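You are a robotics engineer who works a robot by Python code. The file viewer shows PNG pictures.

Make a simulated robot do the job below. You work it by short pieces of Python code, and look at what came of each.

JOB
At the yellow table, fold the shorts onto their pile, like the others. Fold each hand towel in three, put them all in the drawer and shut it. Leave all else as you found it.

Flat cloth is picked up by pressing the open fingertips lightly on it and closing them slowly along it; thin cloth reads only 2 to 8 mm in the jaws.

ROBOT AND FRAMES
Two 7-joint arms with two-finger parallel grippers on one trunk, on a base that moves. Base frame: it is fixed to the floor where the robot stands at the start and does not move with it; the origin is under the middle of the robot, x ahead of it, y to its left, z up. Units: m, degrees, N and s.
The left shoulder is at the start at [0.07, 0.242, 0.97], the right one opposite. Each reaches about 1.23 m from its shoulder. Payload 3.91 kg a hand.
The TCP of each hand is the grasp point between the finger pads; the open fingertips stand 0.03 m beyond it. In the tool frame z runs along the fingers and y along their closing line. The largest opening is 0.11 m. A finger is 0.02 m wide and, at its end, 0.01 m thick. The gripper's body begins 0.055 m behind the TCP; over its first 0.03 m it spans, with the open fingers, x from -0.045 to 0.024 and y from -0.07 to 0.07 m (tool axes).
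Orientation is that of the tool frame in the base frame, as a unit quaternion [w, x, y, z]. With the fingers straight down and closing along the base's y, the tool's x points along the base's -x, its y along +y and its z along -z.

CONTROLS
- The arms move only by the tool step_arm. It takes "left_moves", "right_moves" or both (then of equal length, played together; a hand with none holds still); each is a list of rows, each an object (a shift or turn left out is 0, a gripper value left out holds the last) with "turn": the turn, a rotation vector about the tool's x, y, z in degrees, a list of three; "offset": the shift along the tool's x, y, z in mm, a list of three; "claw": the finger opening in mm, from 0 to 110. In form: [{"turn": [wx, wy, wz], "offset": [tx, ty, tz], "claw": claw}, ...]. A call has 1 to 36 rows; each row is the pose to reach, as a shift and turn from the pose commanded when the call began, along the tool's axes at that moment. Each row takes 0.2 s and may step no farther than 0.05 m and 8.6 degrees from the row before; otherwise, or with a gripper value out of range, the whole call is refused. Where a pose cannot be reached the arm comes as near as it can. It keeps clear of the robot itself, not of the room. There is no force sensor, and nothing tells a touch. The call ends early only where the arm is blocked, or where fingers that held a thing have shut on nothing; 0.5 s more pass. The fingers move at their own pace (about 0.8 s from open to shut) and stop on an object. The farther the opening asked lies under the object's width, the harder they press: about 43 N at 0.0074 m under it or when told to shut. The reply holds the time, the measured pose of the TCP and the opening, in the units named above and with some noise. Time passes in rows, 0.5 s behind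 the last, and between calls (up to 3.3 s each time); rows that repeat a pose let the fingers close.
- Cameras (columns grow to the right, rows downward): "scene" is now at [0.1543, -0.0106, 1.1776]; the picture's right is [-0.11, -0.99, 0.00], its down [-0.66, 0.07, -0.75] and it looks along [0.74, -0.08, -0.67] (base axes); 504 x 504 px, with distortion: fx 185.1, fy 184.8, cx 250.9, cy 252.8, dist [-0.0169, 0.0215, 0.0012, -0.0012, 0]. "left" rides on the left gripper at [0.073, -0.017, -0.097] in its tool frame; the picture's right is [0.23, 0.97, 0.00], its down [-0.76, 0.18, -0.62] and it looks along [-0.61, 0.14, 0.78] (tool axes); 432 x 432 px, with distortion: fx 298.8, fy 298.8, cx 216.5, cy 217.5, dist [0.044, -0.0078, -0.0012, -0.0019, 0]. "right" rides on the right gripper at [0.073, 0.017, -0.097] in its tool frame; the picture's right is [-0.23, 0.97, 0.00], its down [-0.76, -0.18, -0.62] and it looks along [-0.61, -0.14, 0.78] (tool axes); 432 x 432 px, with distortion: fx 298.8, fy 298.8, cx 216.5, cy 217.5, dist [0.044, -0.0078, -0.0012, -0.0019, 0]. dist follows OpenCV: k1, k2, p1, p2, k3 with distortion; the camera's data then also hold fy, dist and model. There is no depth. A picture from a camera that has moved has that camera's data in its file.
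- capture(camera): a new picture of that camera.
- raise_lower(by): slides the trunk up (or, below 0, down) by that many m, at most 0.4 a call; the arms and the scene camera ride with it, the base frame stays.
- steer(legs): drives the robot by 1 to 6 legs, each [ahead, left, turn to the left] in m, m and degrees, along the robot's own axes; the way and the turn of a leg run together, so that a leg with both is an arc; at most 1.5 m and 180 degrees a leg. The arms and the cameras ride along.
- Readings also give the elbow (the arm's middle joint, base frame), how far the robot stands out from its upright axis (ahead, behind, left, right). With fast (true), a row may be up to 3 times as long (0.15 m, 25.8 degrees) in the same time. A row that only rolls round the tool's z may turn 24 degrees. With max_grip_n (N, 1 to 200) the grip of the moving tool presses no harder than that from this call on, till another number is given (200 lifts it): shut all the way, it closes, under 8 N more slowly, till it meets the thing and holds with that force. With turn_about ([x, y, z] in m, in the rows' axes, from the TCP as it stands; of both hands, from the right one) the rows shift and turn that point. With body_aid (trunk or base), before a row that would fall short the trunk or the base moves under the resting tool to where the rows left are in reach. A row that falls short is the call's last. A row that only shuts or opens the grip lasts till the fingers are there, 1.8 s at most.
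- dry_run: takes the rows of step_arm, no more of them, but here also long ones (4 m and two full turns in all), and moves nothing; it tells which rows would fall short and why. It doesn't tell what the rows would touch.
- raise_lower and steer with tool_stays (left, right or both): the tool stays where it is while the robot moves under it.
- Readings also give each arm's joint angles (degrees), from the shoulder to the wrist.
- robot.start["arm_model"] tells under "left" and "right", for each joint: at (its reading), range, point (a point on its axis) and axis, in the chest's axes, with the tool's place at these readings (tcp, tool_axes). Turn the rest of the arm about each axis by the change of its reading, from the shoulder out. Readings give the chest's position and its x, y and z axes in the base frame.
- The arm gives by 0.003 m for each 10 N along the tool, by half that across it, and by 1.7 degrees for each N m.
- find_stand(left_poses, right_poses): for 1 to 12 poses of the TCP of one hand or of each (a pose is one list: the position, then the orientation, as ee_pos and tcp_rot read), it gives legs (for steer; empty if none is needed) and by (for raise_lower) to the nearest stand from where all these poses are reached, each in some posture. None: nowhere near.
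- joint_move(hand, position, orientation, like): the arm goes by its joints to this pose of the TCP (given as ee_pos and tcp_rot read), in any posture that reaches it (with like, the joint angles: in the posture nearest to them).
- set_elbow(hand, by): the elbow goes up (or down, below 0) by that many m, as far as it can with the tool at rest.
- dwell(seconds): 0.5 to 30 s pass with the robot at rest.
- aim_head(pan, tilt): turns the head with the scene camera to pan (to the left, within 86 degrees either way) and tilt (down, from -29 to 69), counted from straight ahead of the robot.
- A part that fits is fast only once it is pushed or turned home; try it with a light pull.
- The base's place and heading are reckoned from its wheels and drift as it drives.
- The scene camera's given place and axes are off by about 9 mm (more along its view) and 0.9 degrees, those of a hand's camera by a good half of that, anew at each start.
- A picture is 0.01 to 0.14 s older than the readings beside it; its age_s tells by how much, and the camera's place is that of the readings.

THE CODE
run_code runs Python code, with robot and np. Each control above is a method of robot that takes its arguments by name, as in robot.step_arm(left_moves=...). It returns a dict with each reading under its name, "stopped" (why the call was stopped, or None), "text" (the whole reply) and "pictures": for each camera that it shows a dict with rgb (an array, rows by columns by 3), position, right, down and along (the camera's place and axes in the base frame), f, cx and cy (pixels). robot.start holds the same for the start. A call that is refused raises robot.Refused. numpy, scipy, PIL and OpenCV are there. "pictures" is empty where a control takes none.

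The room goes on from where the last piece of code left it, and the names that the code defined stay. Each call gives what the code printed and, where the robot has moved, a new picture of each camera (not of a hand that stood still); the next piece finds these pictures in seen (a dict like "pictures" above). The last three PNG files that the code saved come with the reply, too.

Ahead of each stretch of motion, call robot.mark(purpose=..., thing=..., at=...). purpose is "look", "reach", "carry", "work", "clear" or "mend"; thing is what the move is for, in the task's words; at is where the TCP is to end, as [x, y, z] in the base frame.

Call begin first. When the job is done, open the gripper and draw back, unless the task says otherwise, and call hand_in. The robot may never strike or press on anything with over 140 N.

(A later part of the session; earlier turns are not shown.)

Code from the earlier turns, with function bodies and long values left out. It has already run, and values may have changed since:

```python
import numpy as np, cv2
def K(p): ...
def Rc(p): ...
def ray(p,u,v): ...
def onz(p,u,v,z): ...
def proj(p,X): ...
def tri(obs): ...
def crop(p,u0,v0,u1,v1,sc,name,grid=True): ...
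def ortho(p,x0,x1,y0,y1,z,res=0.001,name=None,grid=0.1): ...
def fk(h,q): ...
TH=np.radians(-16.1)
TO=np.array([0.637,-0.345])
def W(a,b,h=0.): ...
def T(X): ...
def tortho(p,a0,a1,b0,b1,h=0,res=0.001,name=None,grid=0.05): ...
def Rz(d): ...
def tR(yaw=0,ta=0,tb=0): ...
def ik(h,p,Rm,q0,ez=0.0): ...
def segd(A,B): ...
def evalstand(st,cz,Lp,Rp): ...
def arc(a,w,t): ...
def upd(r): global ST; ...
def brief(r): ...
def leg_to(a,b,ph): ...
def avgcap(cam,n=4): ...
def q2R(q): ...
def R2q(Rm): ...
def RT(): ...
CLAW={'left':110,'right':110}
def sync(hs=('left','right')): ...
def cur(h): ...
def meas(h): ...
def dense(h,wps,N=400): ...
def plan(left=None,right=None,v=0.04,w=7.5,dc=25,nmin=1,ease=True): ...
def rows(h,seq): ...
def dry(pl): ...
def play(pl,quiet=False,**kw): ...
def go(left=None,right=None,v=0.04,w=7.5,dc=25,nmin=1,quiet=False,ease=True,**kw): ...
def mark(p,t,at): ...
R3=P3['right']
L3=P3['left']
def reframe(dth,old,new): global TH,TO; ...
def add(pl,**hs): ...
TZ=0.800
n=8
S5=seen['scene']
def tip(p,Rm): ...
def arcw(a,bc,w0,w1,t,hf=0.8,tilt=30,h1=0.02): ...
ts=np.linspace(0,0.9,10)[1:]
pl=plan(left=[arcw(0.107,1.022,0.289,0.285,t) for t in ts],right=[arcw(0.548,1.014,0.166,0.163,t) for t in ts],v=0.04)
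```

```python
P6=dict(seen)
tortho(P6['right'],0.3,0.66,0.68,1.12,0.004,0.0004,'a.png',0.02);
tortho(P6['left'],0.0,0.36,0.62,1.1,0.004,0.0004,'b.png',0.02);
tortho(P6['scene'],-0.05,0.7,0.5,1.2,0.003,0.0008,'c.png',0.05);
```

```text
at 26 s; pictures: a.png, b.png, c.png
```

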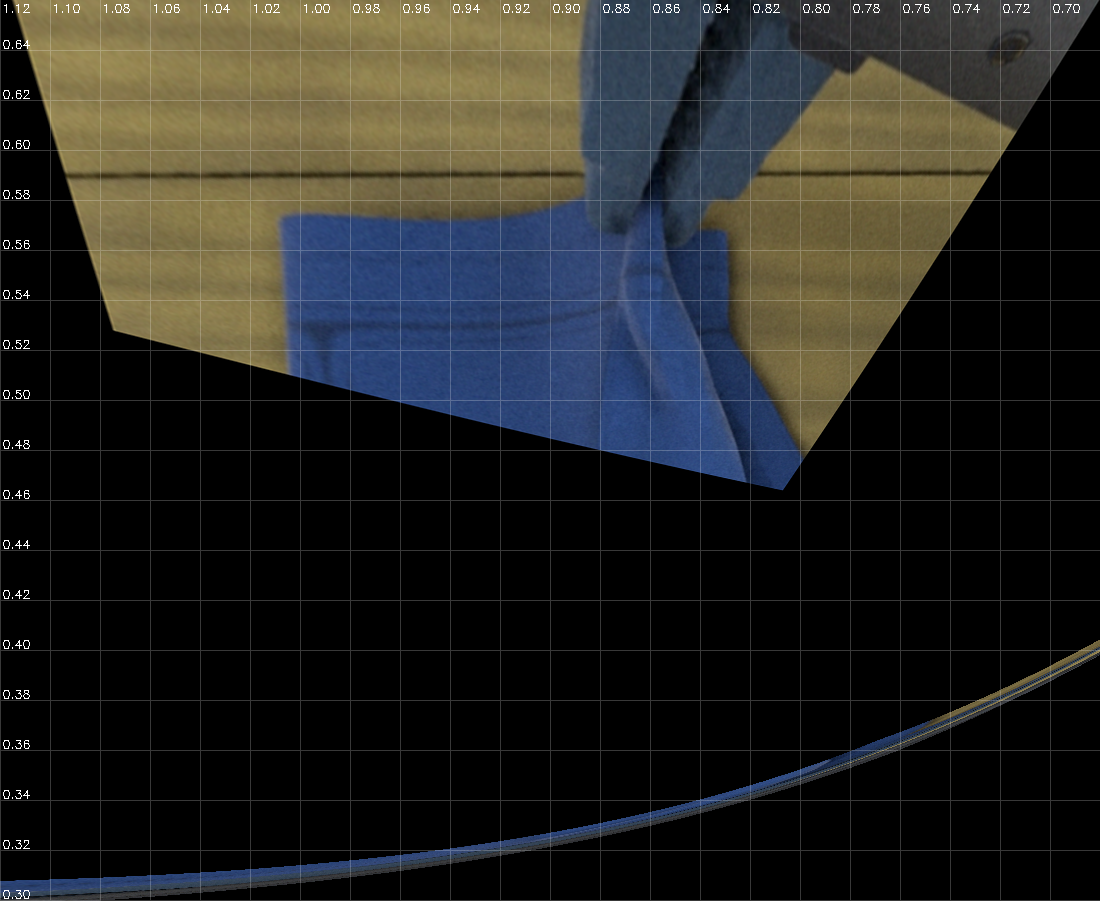

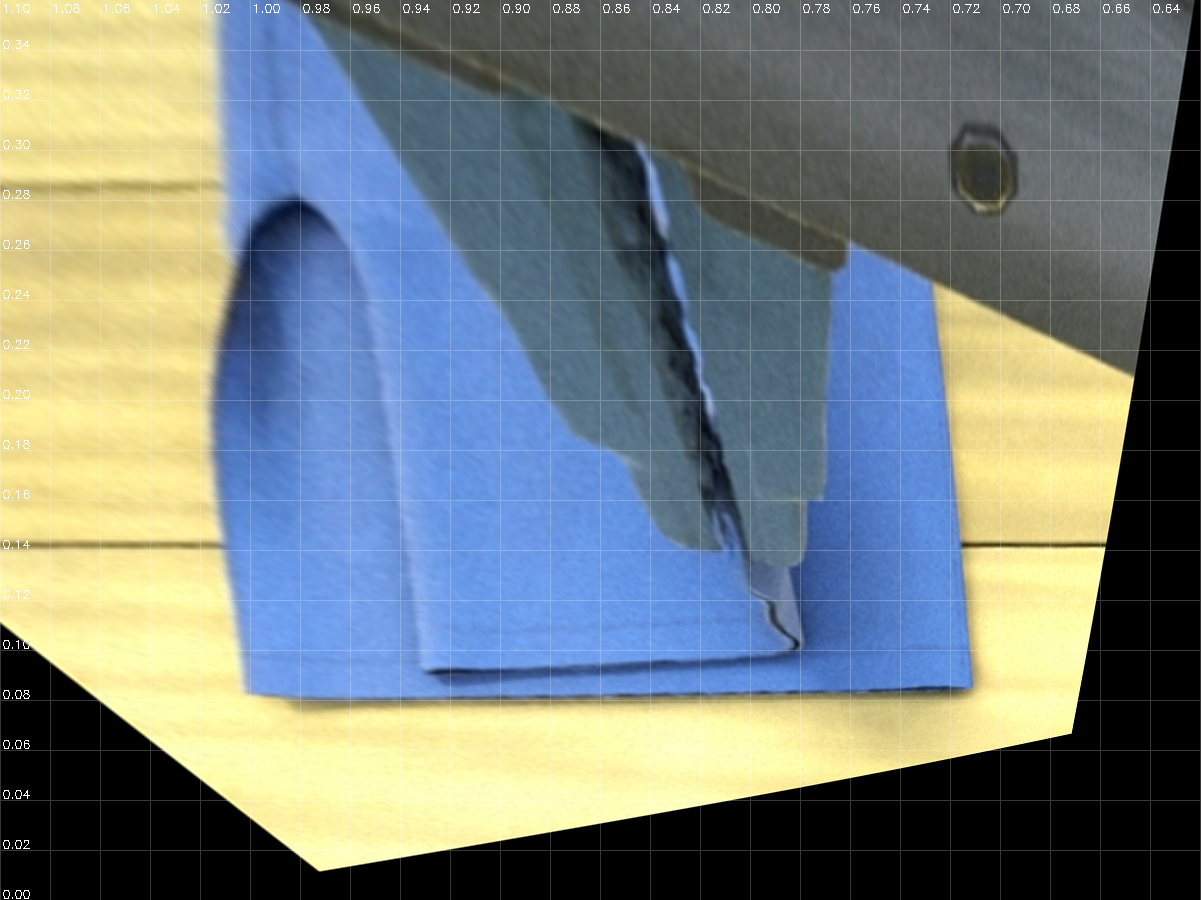

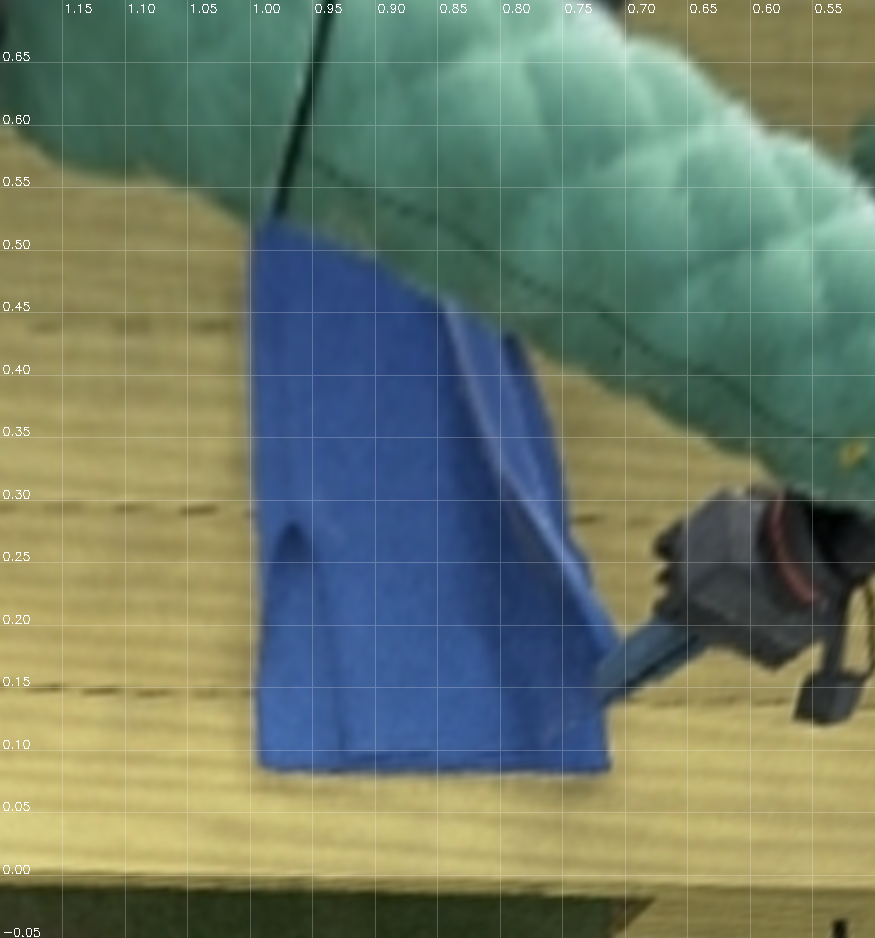

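```python
def wp(a,b,h,tilt,c=0,yaw=0,ta=0):
    Rm=tR(yaw,ta,tilt); return (tip([a,b,h],Rm),Rm,c)
Ln=[wp(.107,.85,.165,22),wp(.107,.96,.24,15),wp(.107,1.06,.255,10),wp(.107,.97,.205,15),wp(.107,.88,.12,22),wp(.107,.80,.045,28),wp(.107,.772,.022,30)]
Rf=[wp(.546,.915,.10,22),wp(.546,.98,.14,15),wp(.546,1.048,.14,10),wp(.546,.992,.113,15),wp(.546,.94,.068,22),wp(.546,.902,.033,28),wp(.546,.886,.022,30)]
pl=plan(left=Ln,right=Rf,v=0.04)
dry(pl)
mark('mend','shorts',pl['left'][-1][0])
play(pl)
P7={c:robot.capture(camera=c)['pictures'][c] for c in('scene','left','right')}
tortho(P7['right'],0.4,0.66,0.72,1.12,0.008,0.0004,'a.png',0.02);
tortho(P7['left'],0.0,0.36,0.62,1.1,0.006,0.0004,'b.png',0.02);
tortho(P7['scene'],-0.05,0.7,0.5,1.2,0.006,0.0008,'c.png',0.05);
```

```text
20 rows; every row is in reach
left [0.1052 0.7564 0.0497] w 0.0037 q [79.1, -15.0, -114.1, 88.7, -97.3, 98.5, -81.9] elb [0.13 1.13 0.41]
right [0.5451 0.8705 0.0493] w 0.0053 q [61.8, 38.1, -73.3, 68.5, -84.3, 63.4, -150.0] elb [0.13 0.5  0.32]
base [-0.426  0.965] 9.6 chest z 1.3188 t 31.2 stopped None
at 31 s; pictures: scene, right, left, a.png, b.png, c.png
```

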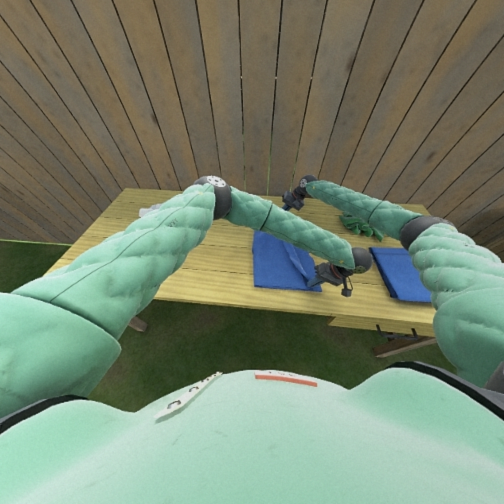

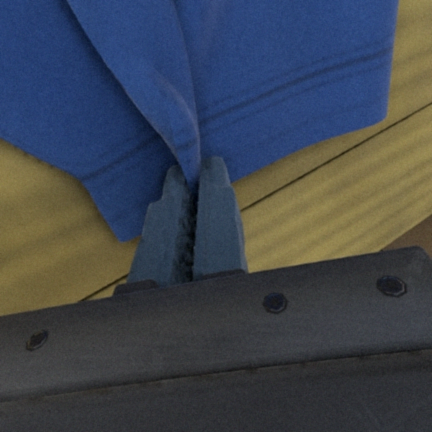

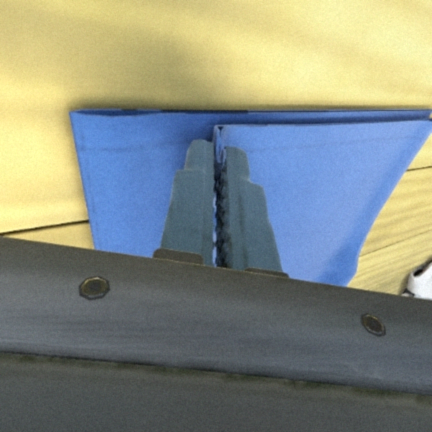

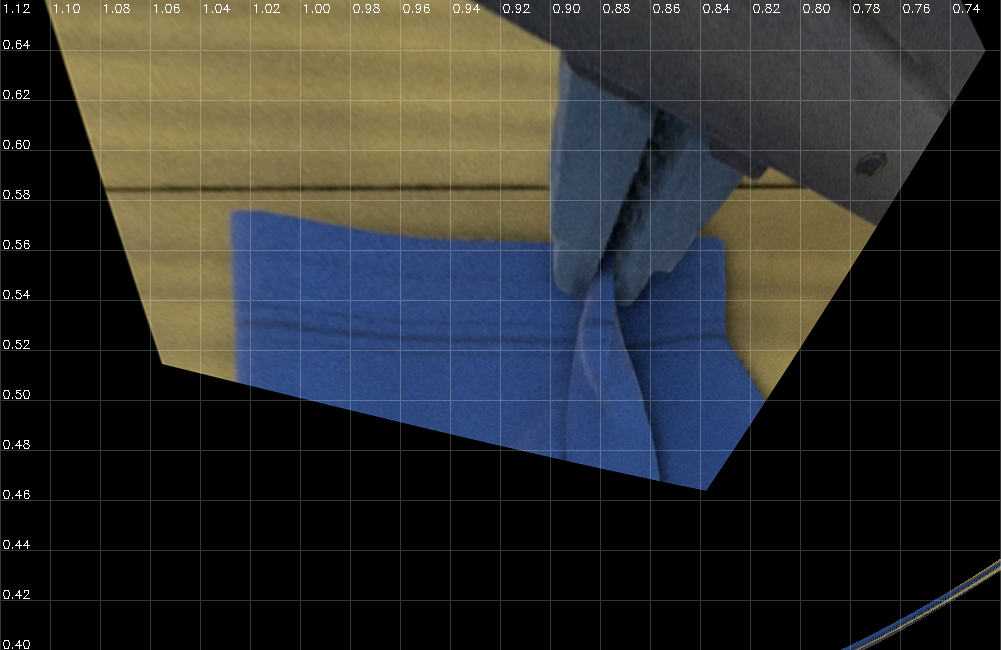

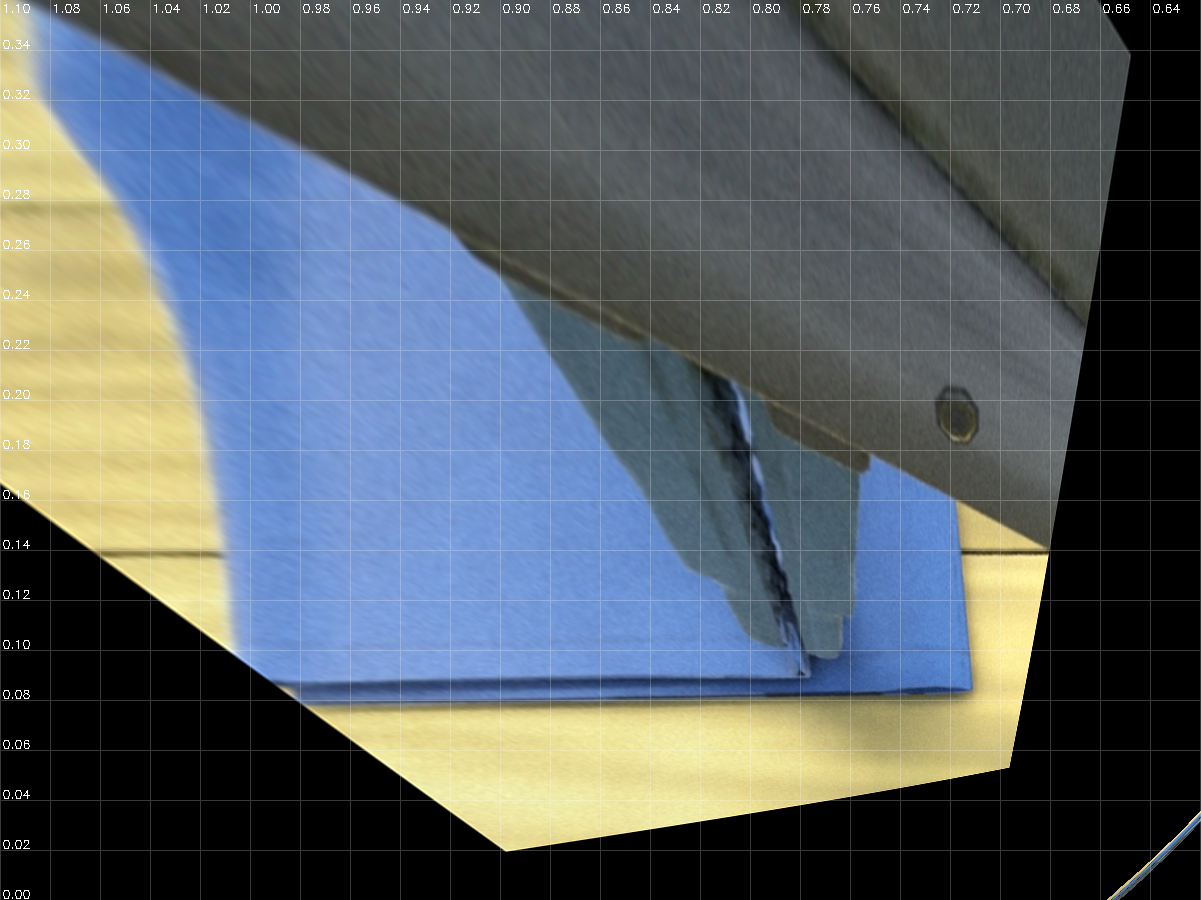

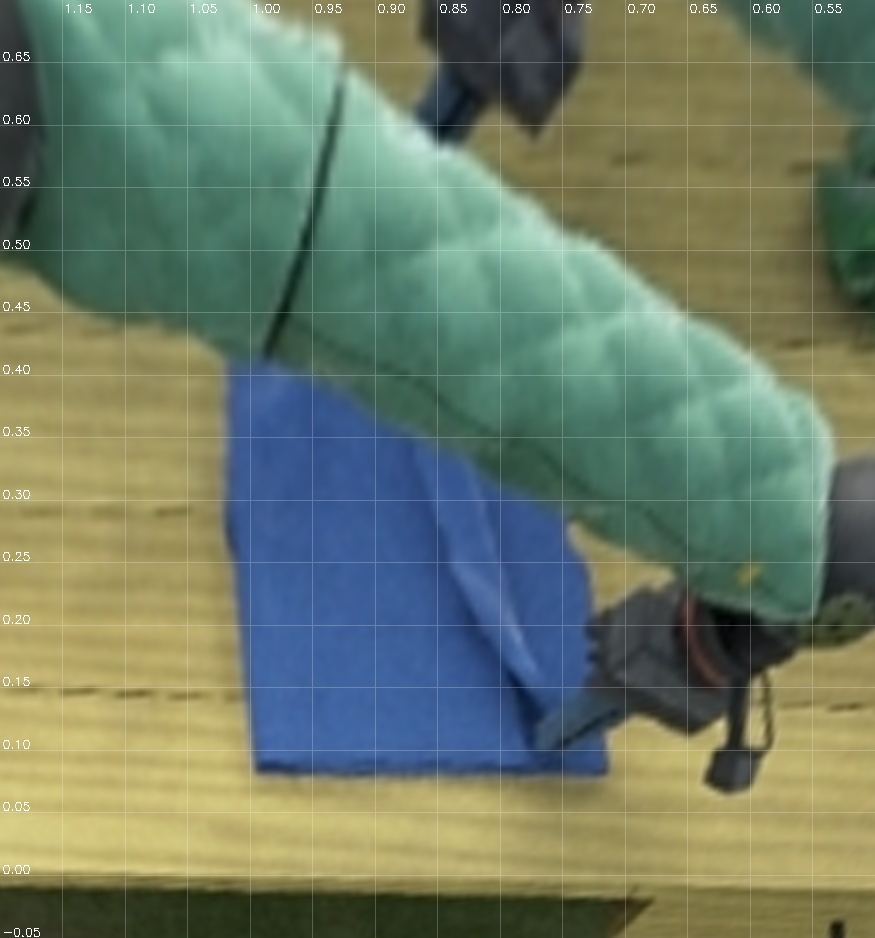

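```python
pl={}
add(pl,left=[wp(.105,.766,.018,33,0),wp(.105,.762,.02,33,15),wp(.105,.756,.024,33,35),wp(.105,.745,.03,33,50),wp(.105,.725,.045,33,50),wp(.11,.715,.08,28,50),wp(.12,.72,.12,21,50),wp(.13,.735,.15,15,50)],
      right=[wp(.546,.880,.018,33,0),wp(.546,.876,.02,33,15),wp(.546,.870,.024,33,35),wp(.546,.859,.03,33,50),wp(.546,.84,.045,33,50),wp(.54,.825,.08,28,50),wp(.525,.815,.12,21,50),wp(.51,.805,.15,15,50)])
mark('clear','shorts',pl['left'][-1][0])
play(pl)
def caps(cs=('scene','left','right')): return {c:robot.capture(camera=c)['pictures'][c] for c in cs}
P8=caps()
tortho(P8['right'],0.35,0.7,0.66,1.12,0.008,0.0005,'a.png',0.02);
tortho(P8['left'],0.0,0.5,0.62,1.1,0.006,0.0005,'b.png',0.02);
tortho(P8['scene'],-0.05,0.7,0.5,1.2,0.006,0.0008,'c.png',0.05);
```

```text
left [0.1288 0.729  0.1809] w 0.0499 q [84.5, -10.0, -101.5, 95.6, -95.4, 95.0, -82.9] elb [0.14 1.17 0.46]
right [0.5086 0.7963 0.1805] w 0.0502 q [71.1, 47.7, -76.5, 83.7, -92.2, 77.2, -137.1] elb [0.11 0.43 0.4 ]
base [-0.426  0.965] 9.6 chest z 1.3185 t 34.1 stopped None
at 34 s; pictures: scene, right, left, a.png, b.png, c.png
```

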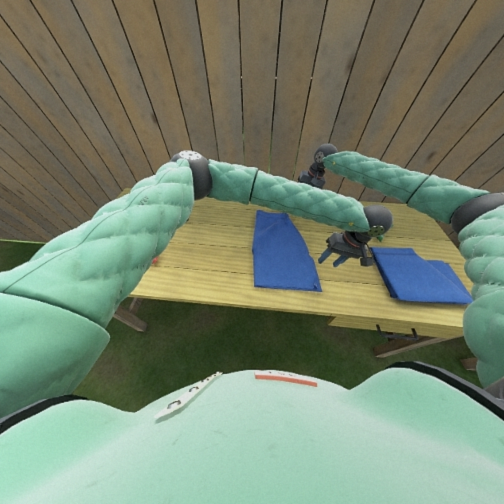

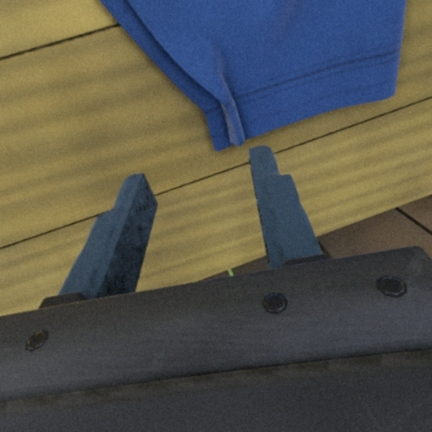

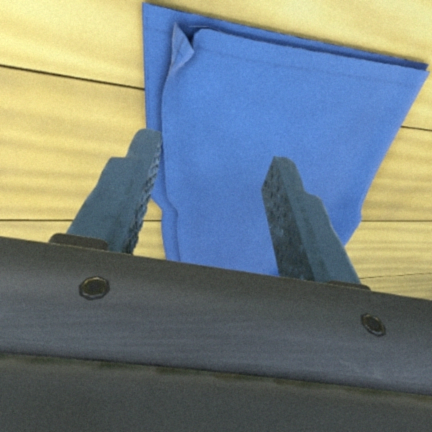

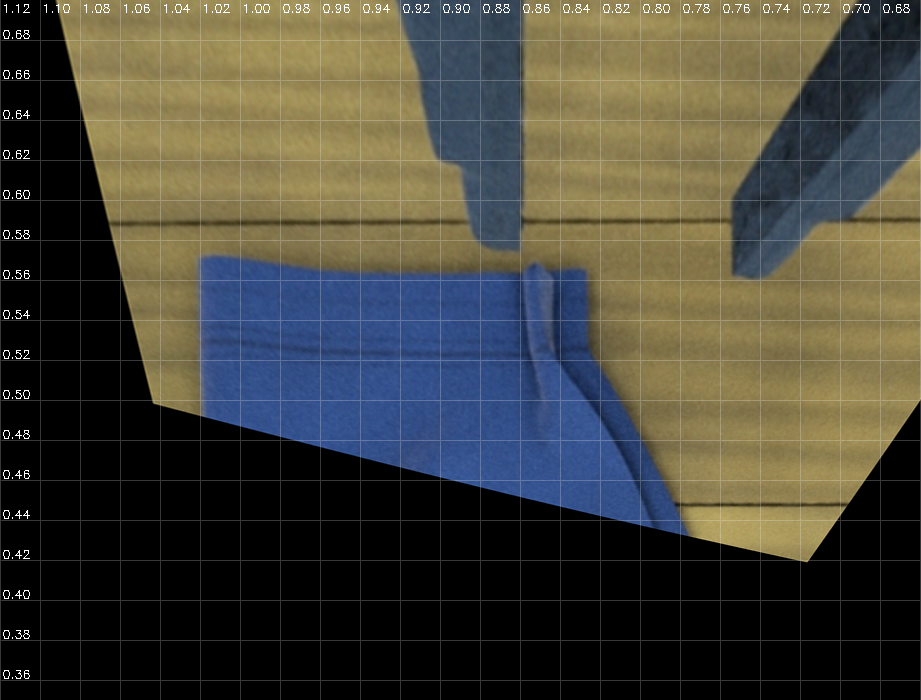

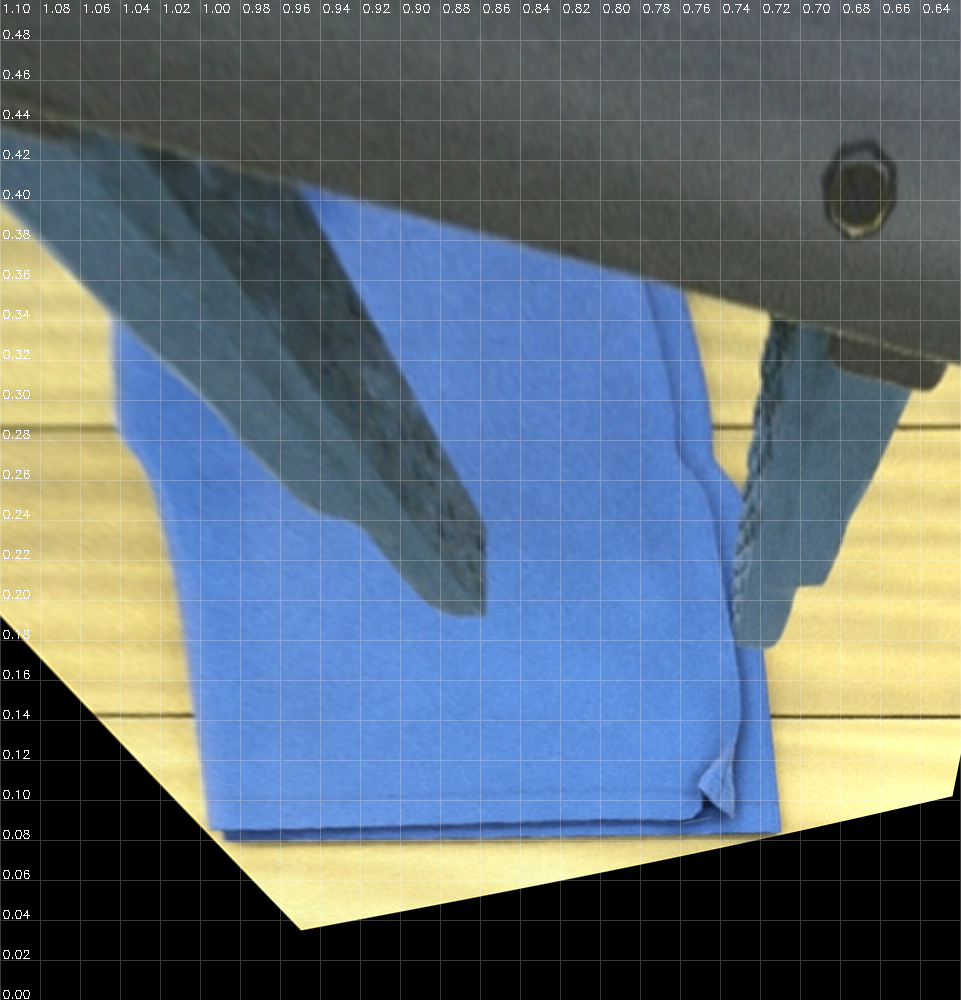

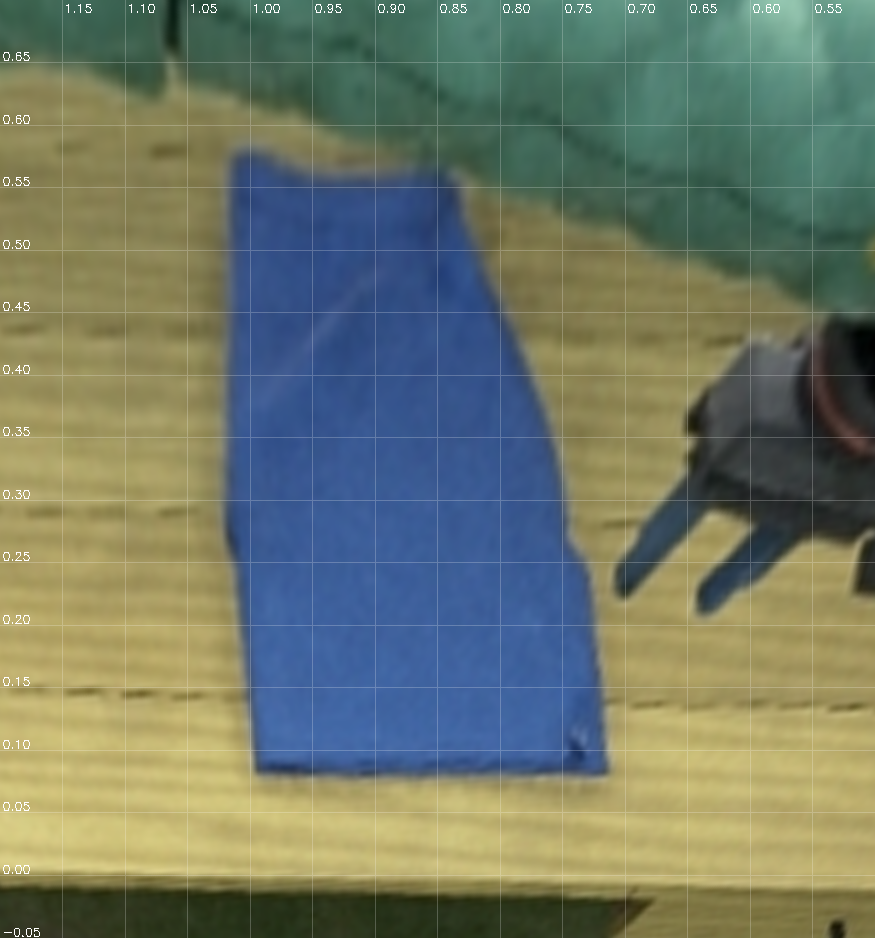

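```python
gl=lambda h,c,a=0.302,b=0.998: wp(a,b,h,-8,c,yaw=90)
gr=lambda h,c,a=0.302,b=0.779: wp(a,b,h,8,c,yaw=-90)
pl=plan(left=[wp(0.20,0.95,0.16,0,60,yaw=40),gl(0.07,64,b=1.0),gl(0.025,64)],right=[wp(0.43,0.76,0.16,10,60,yaw=-40),gr(0.07,64,b=0.777),gr(0.025,64)],v=0.045,w=8.3)
add(pl,left=[gl(h,64) for h in(0.012,0.005,0.002)],right=[gr(h,64) for h in(0.012,0.005,0.002)])
dry(pl)
mark('reach','shorts',pl['left'][-1][0])
play(pl)
print(cur('left')[0],cur('right')[0])
```

```text
17 rows; every row is in reach
left [0.3    1.0038 0.0357] w 0.062 q [69.3, 21.6, -94.5, 93.4, -107.5, 71.9, -25.9] elb [0.05 1.46 0.34]
right [0.3008 0.7745 0.0354] w 0.0623 q [58.3, 58.5, -82.4, 107.8, -108.2, 69.3, -30.9] elb [0.02 0.35 0.36]
base [-0.426  0.965] 9.6 chest z 1.3193 t 37.9 stopped None
[0.302      1.00217519 0.03170804] [0.302      0.77482481 0.03170804]
at 38 s; pictures: scene, right, left
```

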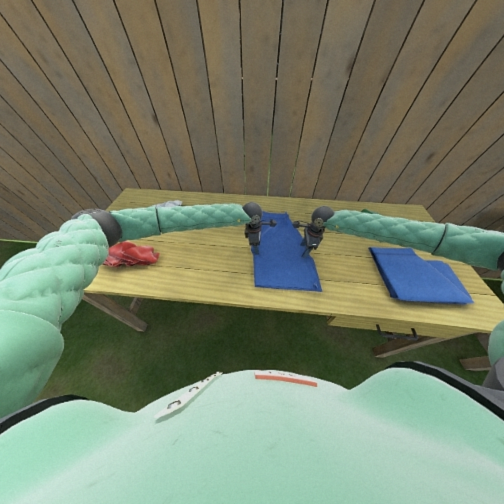

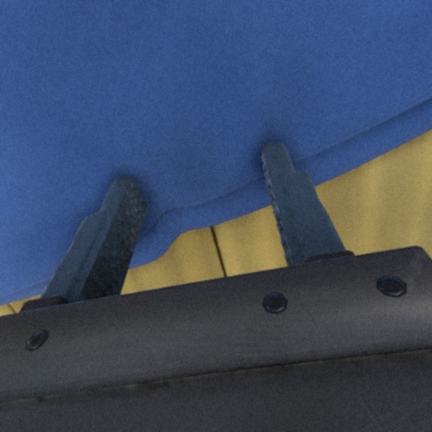

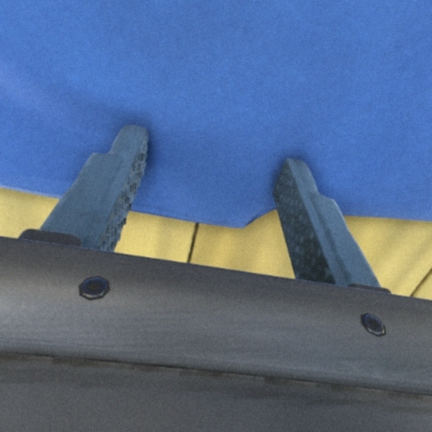

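```python
pl={}
n=10
add(pl,left=[(None,None,62*(1-i/n)) for i in range(1,n+1)],right=[(None,None,62*(1-i/n)) for i in range(1,n+1)])
mark('work','shorts',cur('left')[0])
play(pl)
P9=caps()
crop(P9['scene'],220,190,350,310,9,'a.png')
```

```text
left [0.3002 1.0032 0.0384] w 0.009 q [69.3, 21.7, -94.2, 93.5, -107.1, 71.7, -26.1] elb [0.05 1.46 0.34]
right [0.3015 0.7747 0.0355] w 0.0109 q [58.4, 58.3, -82.3, 107.6, -108.0, 69.6, -30.8] elb [0.02 0.35 0.36]
base [-0.426  0.965] 9.6 chest z 1.319 t 42.3 stopped None
at 42 s; pictures: scene, right, left, a.png
```

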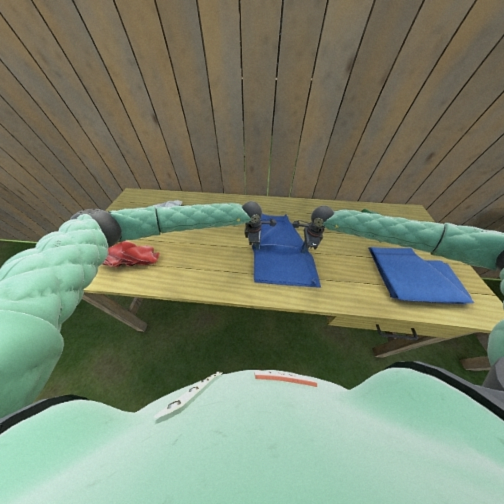

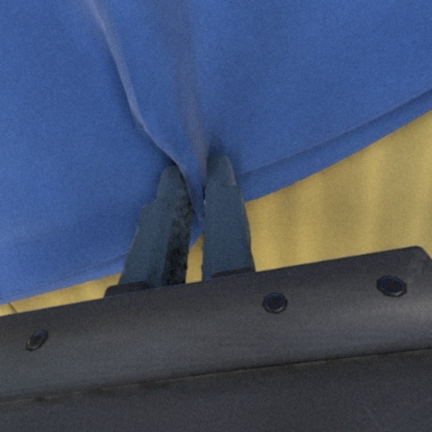

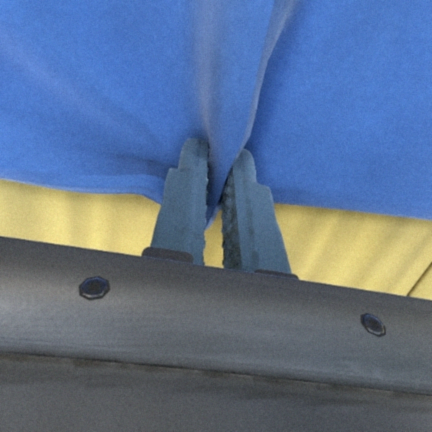

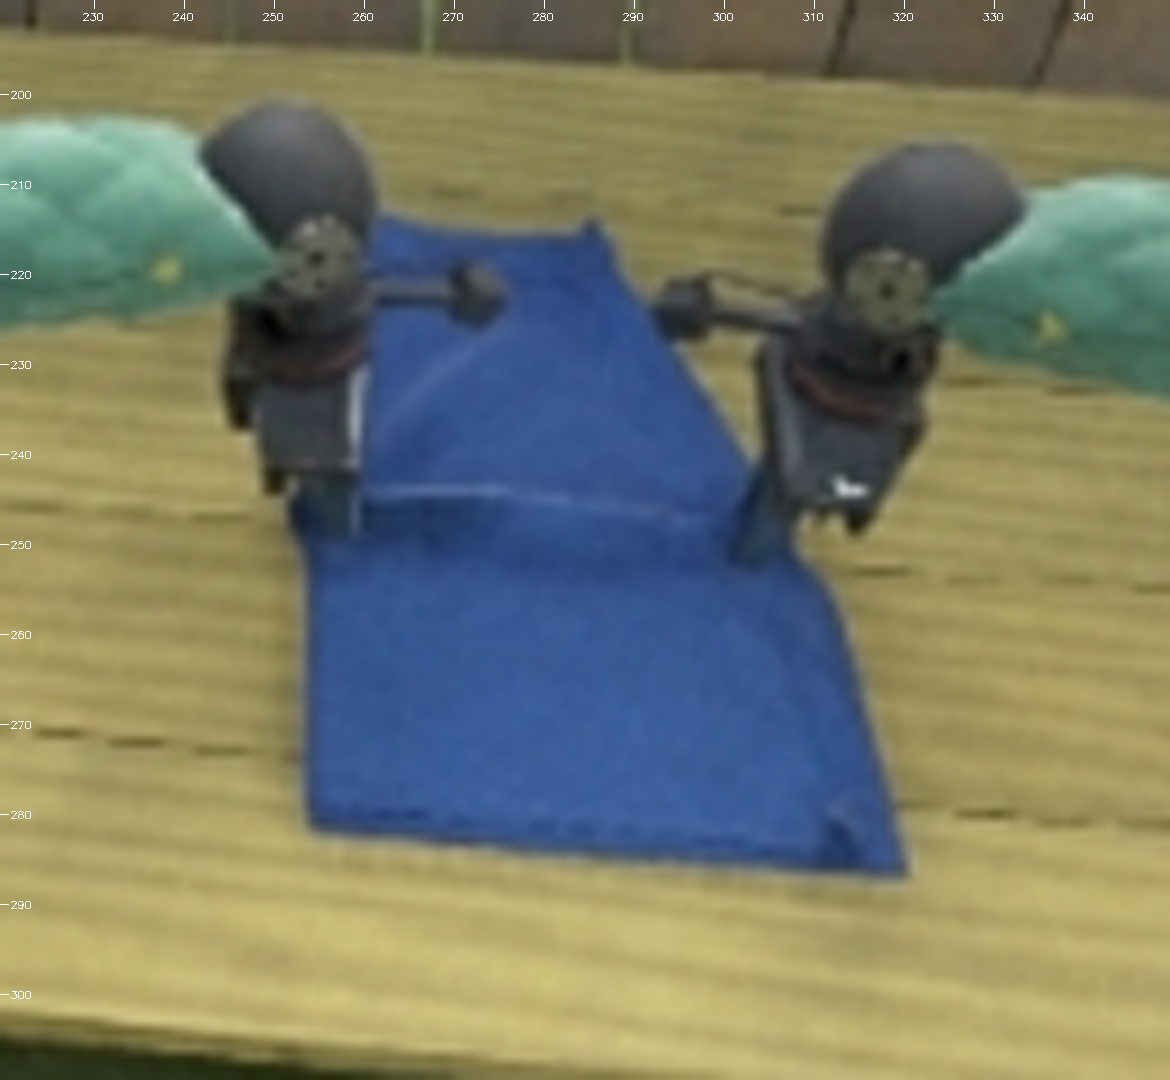

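```python
pl=plan(left=[gl(0.33,0)],right=[gr(0.33,0)],v=0.035)
mark('carry','shorts',pl['left'][-1][0])
play(pl)
P10=caps()
crop(P10['scene'],200,140,360,310,7,'a.png')
tortho(P9['scene'],-0.05,0.72,0.0,0.7,0.025,0.0008,'b.png',0.05);
```

```text
left [0.2998 1.0026 0.3613] w 0.0074 q [87.0, 23.6, -82.3, 102.6, -89.0, 89.1, -20.8] elb [0.08 1.48 0.5 ]
right [0.3007 0.7744 0.3617] w 0.0105 q [78.3, 62.5, -71.4, 117.3, -88.0, 92.6, -26.2] elb [0.03 0.33 0.47]
base [-0.426  0.965] 9.6 chest z 1.3189 t 45.6 stopped None
at 48 s; pictures: scene, right, left, a.png, b.png
```

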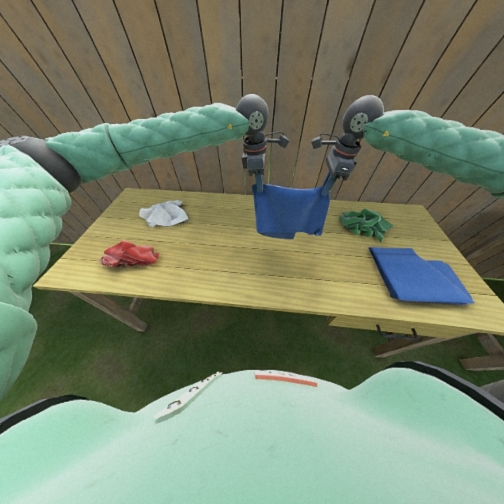

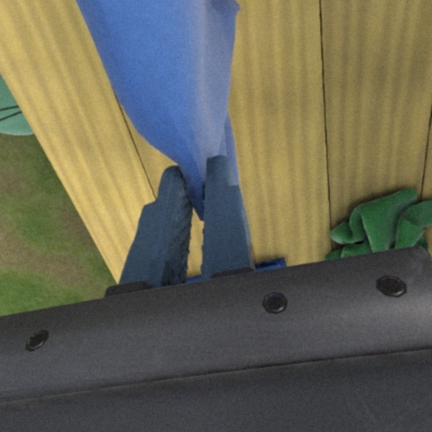

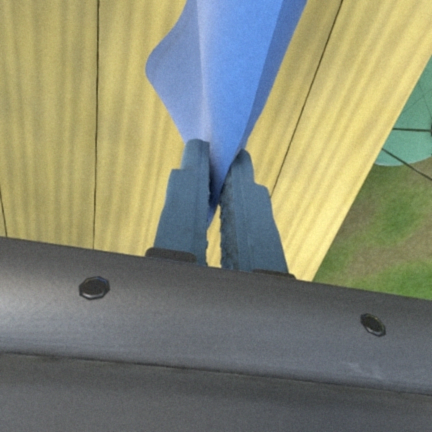

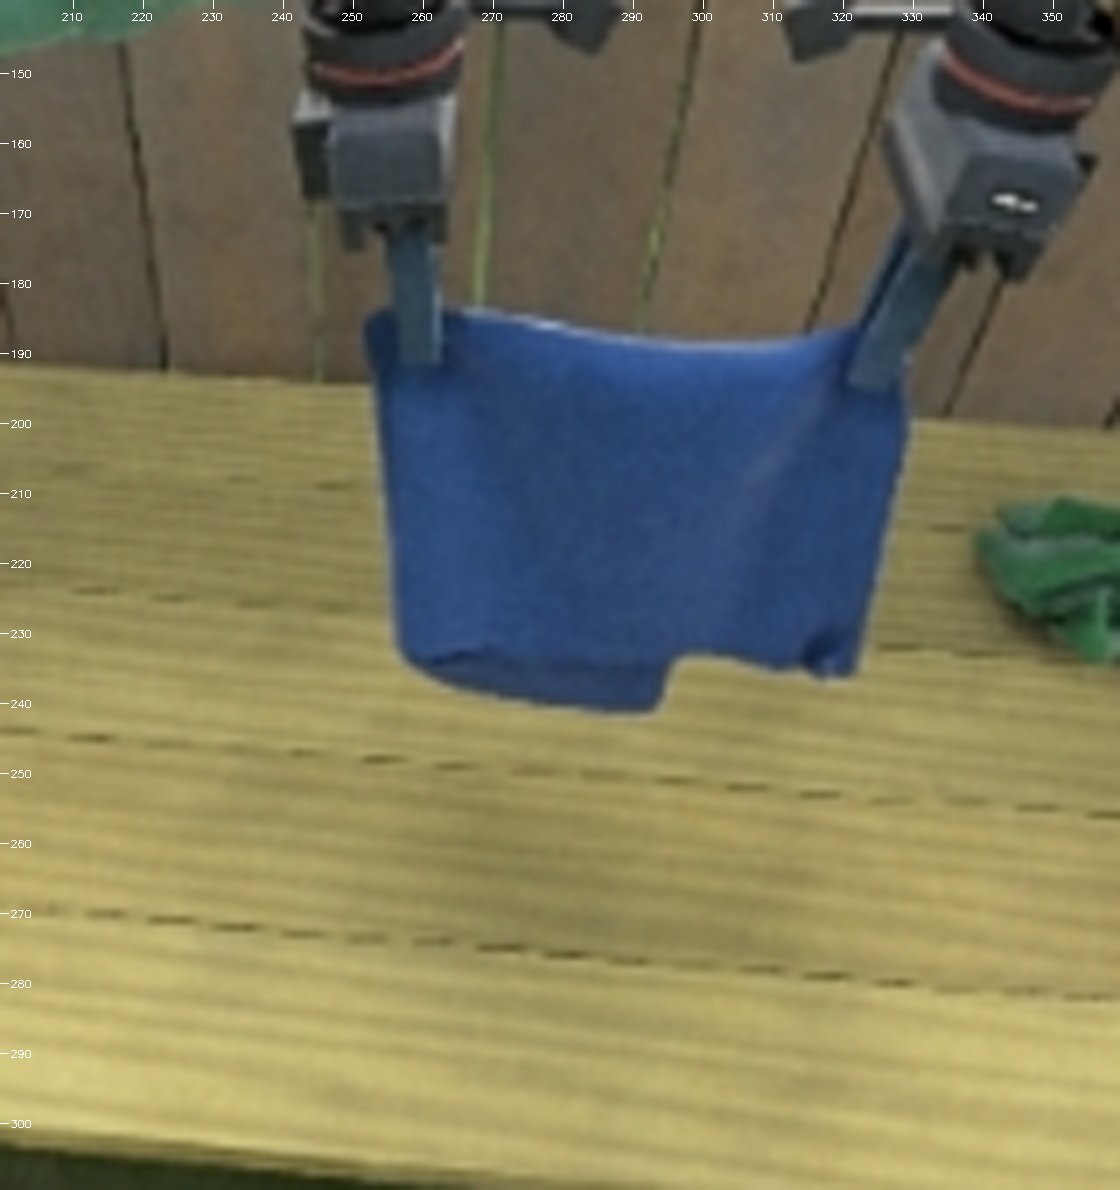

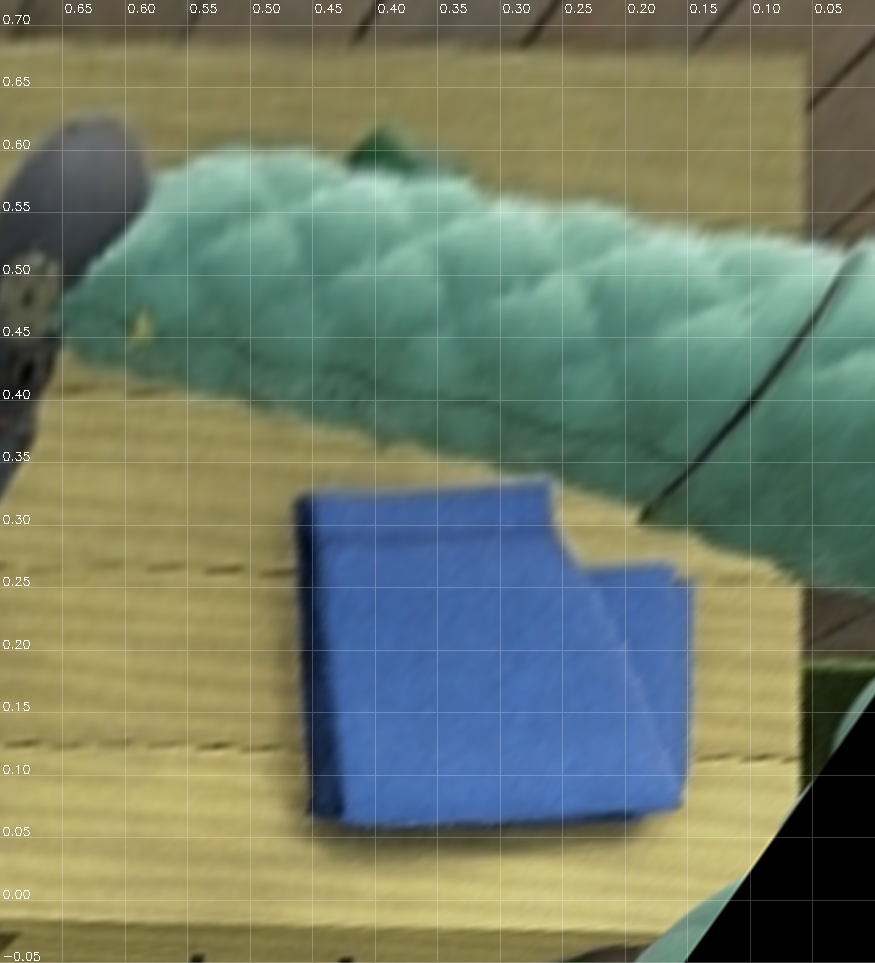

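```python
lg=leg_to(-0.43,0.68,0); print(lg)
mark('carry','shorts',[0.33,0.59,0.36])
r=upd(robot.steer(legs=[lg])); sync(); brief(r)
P11=caps(); P11['scene']=avgcap('scene')
tortho(P11['scene'],-0.1,0.8,-0.1,2.0,0.0,0.0014,'a.png',0.1);
tortho(P11['right'],-0.05,0.72,-0.05,0.7,0.0,0.0008,'b.png',0.05);
```

```text
[-0.02761792619034128, -0.2841262121050227, -9.600000000000001]
left [0.291  0.5985 0.3612] w 0.0074 q [87.0, 23.6, -82.3, 102.6, -89.0, 89.1, -20.7] elb [0.15 1.11 0.5 ]
right [0.2537 0.3738 0.3609] w 0.0105 q [78.3, 62.5, -71.4, 117.3, -88.0, 92.5, -26.2] elb [-0.09 -0.02  0.47]
base [-0.428  0.686] 0.1 chest z 1.3189 t 51.1 stopped None
at 52 s; pictures: scene, right, left, a.png, b.png
```

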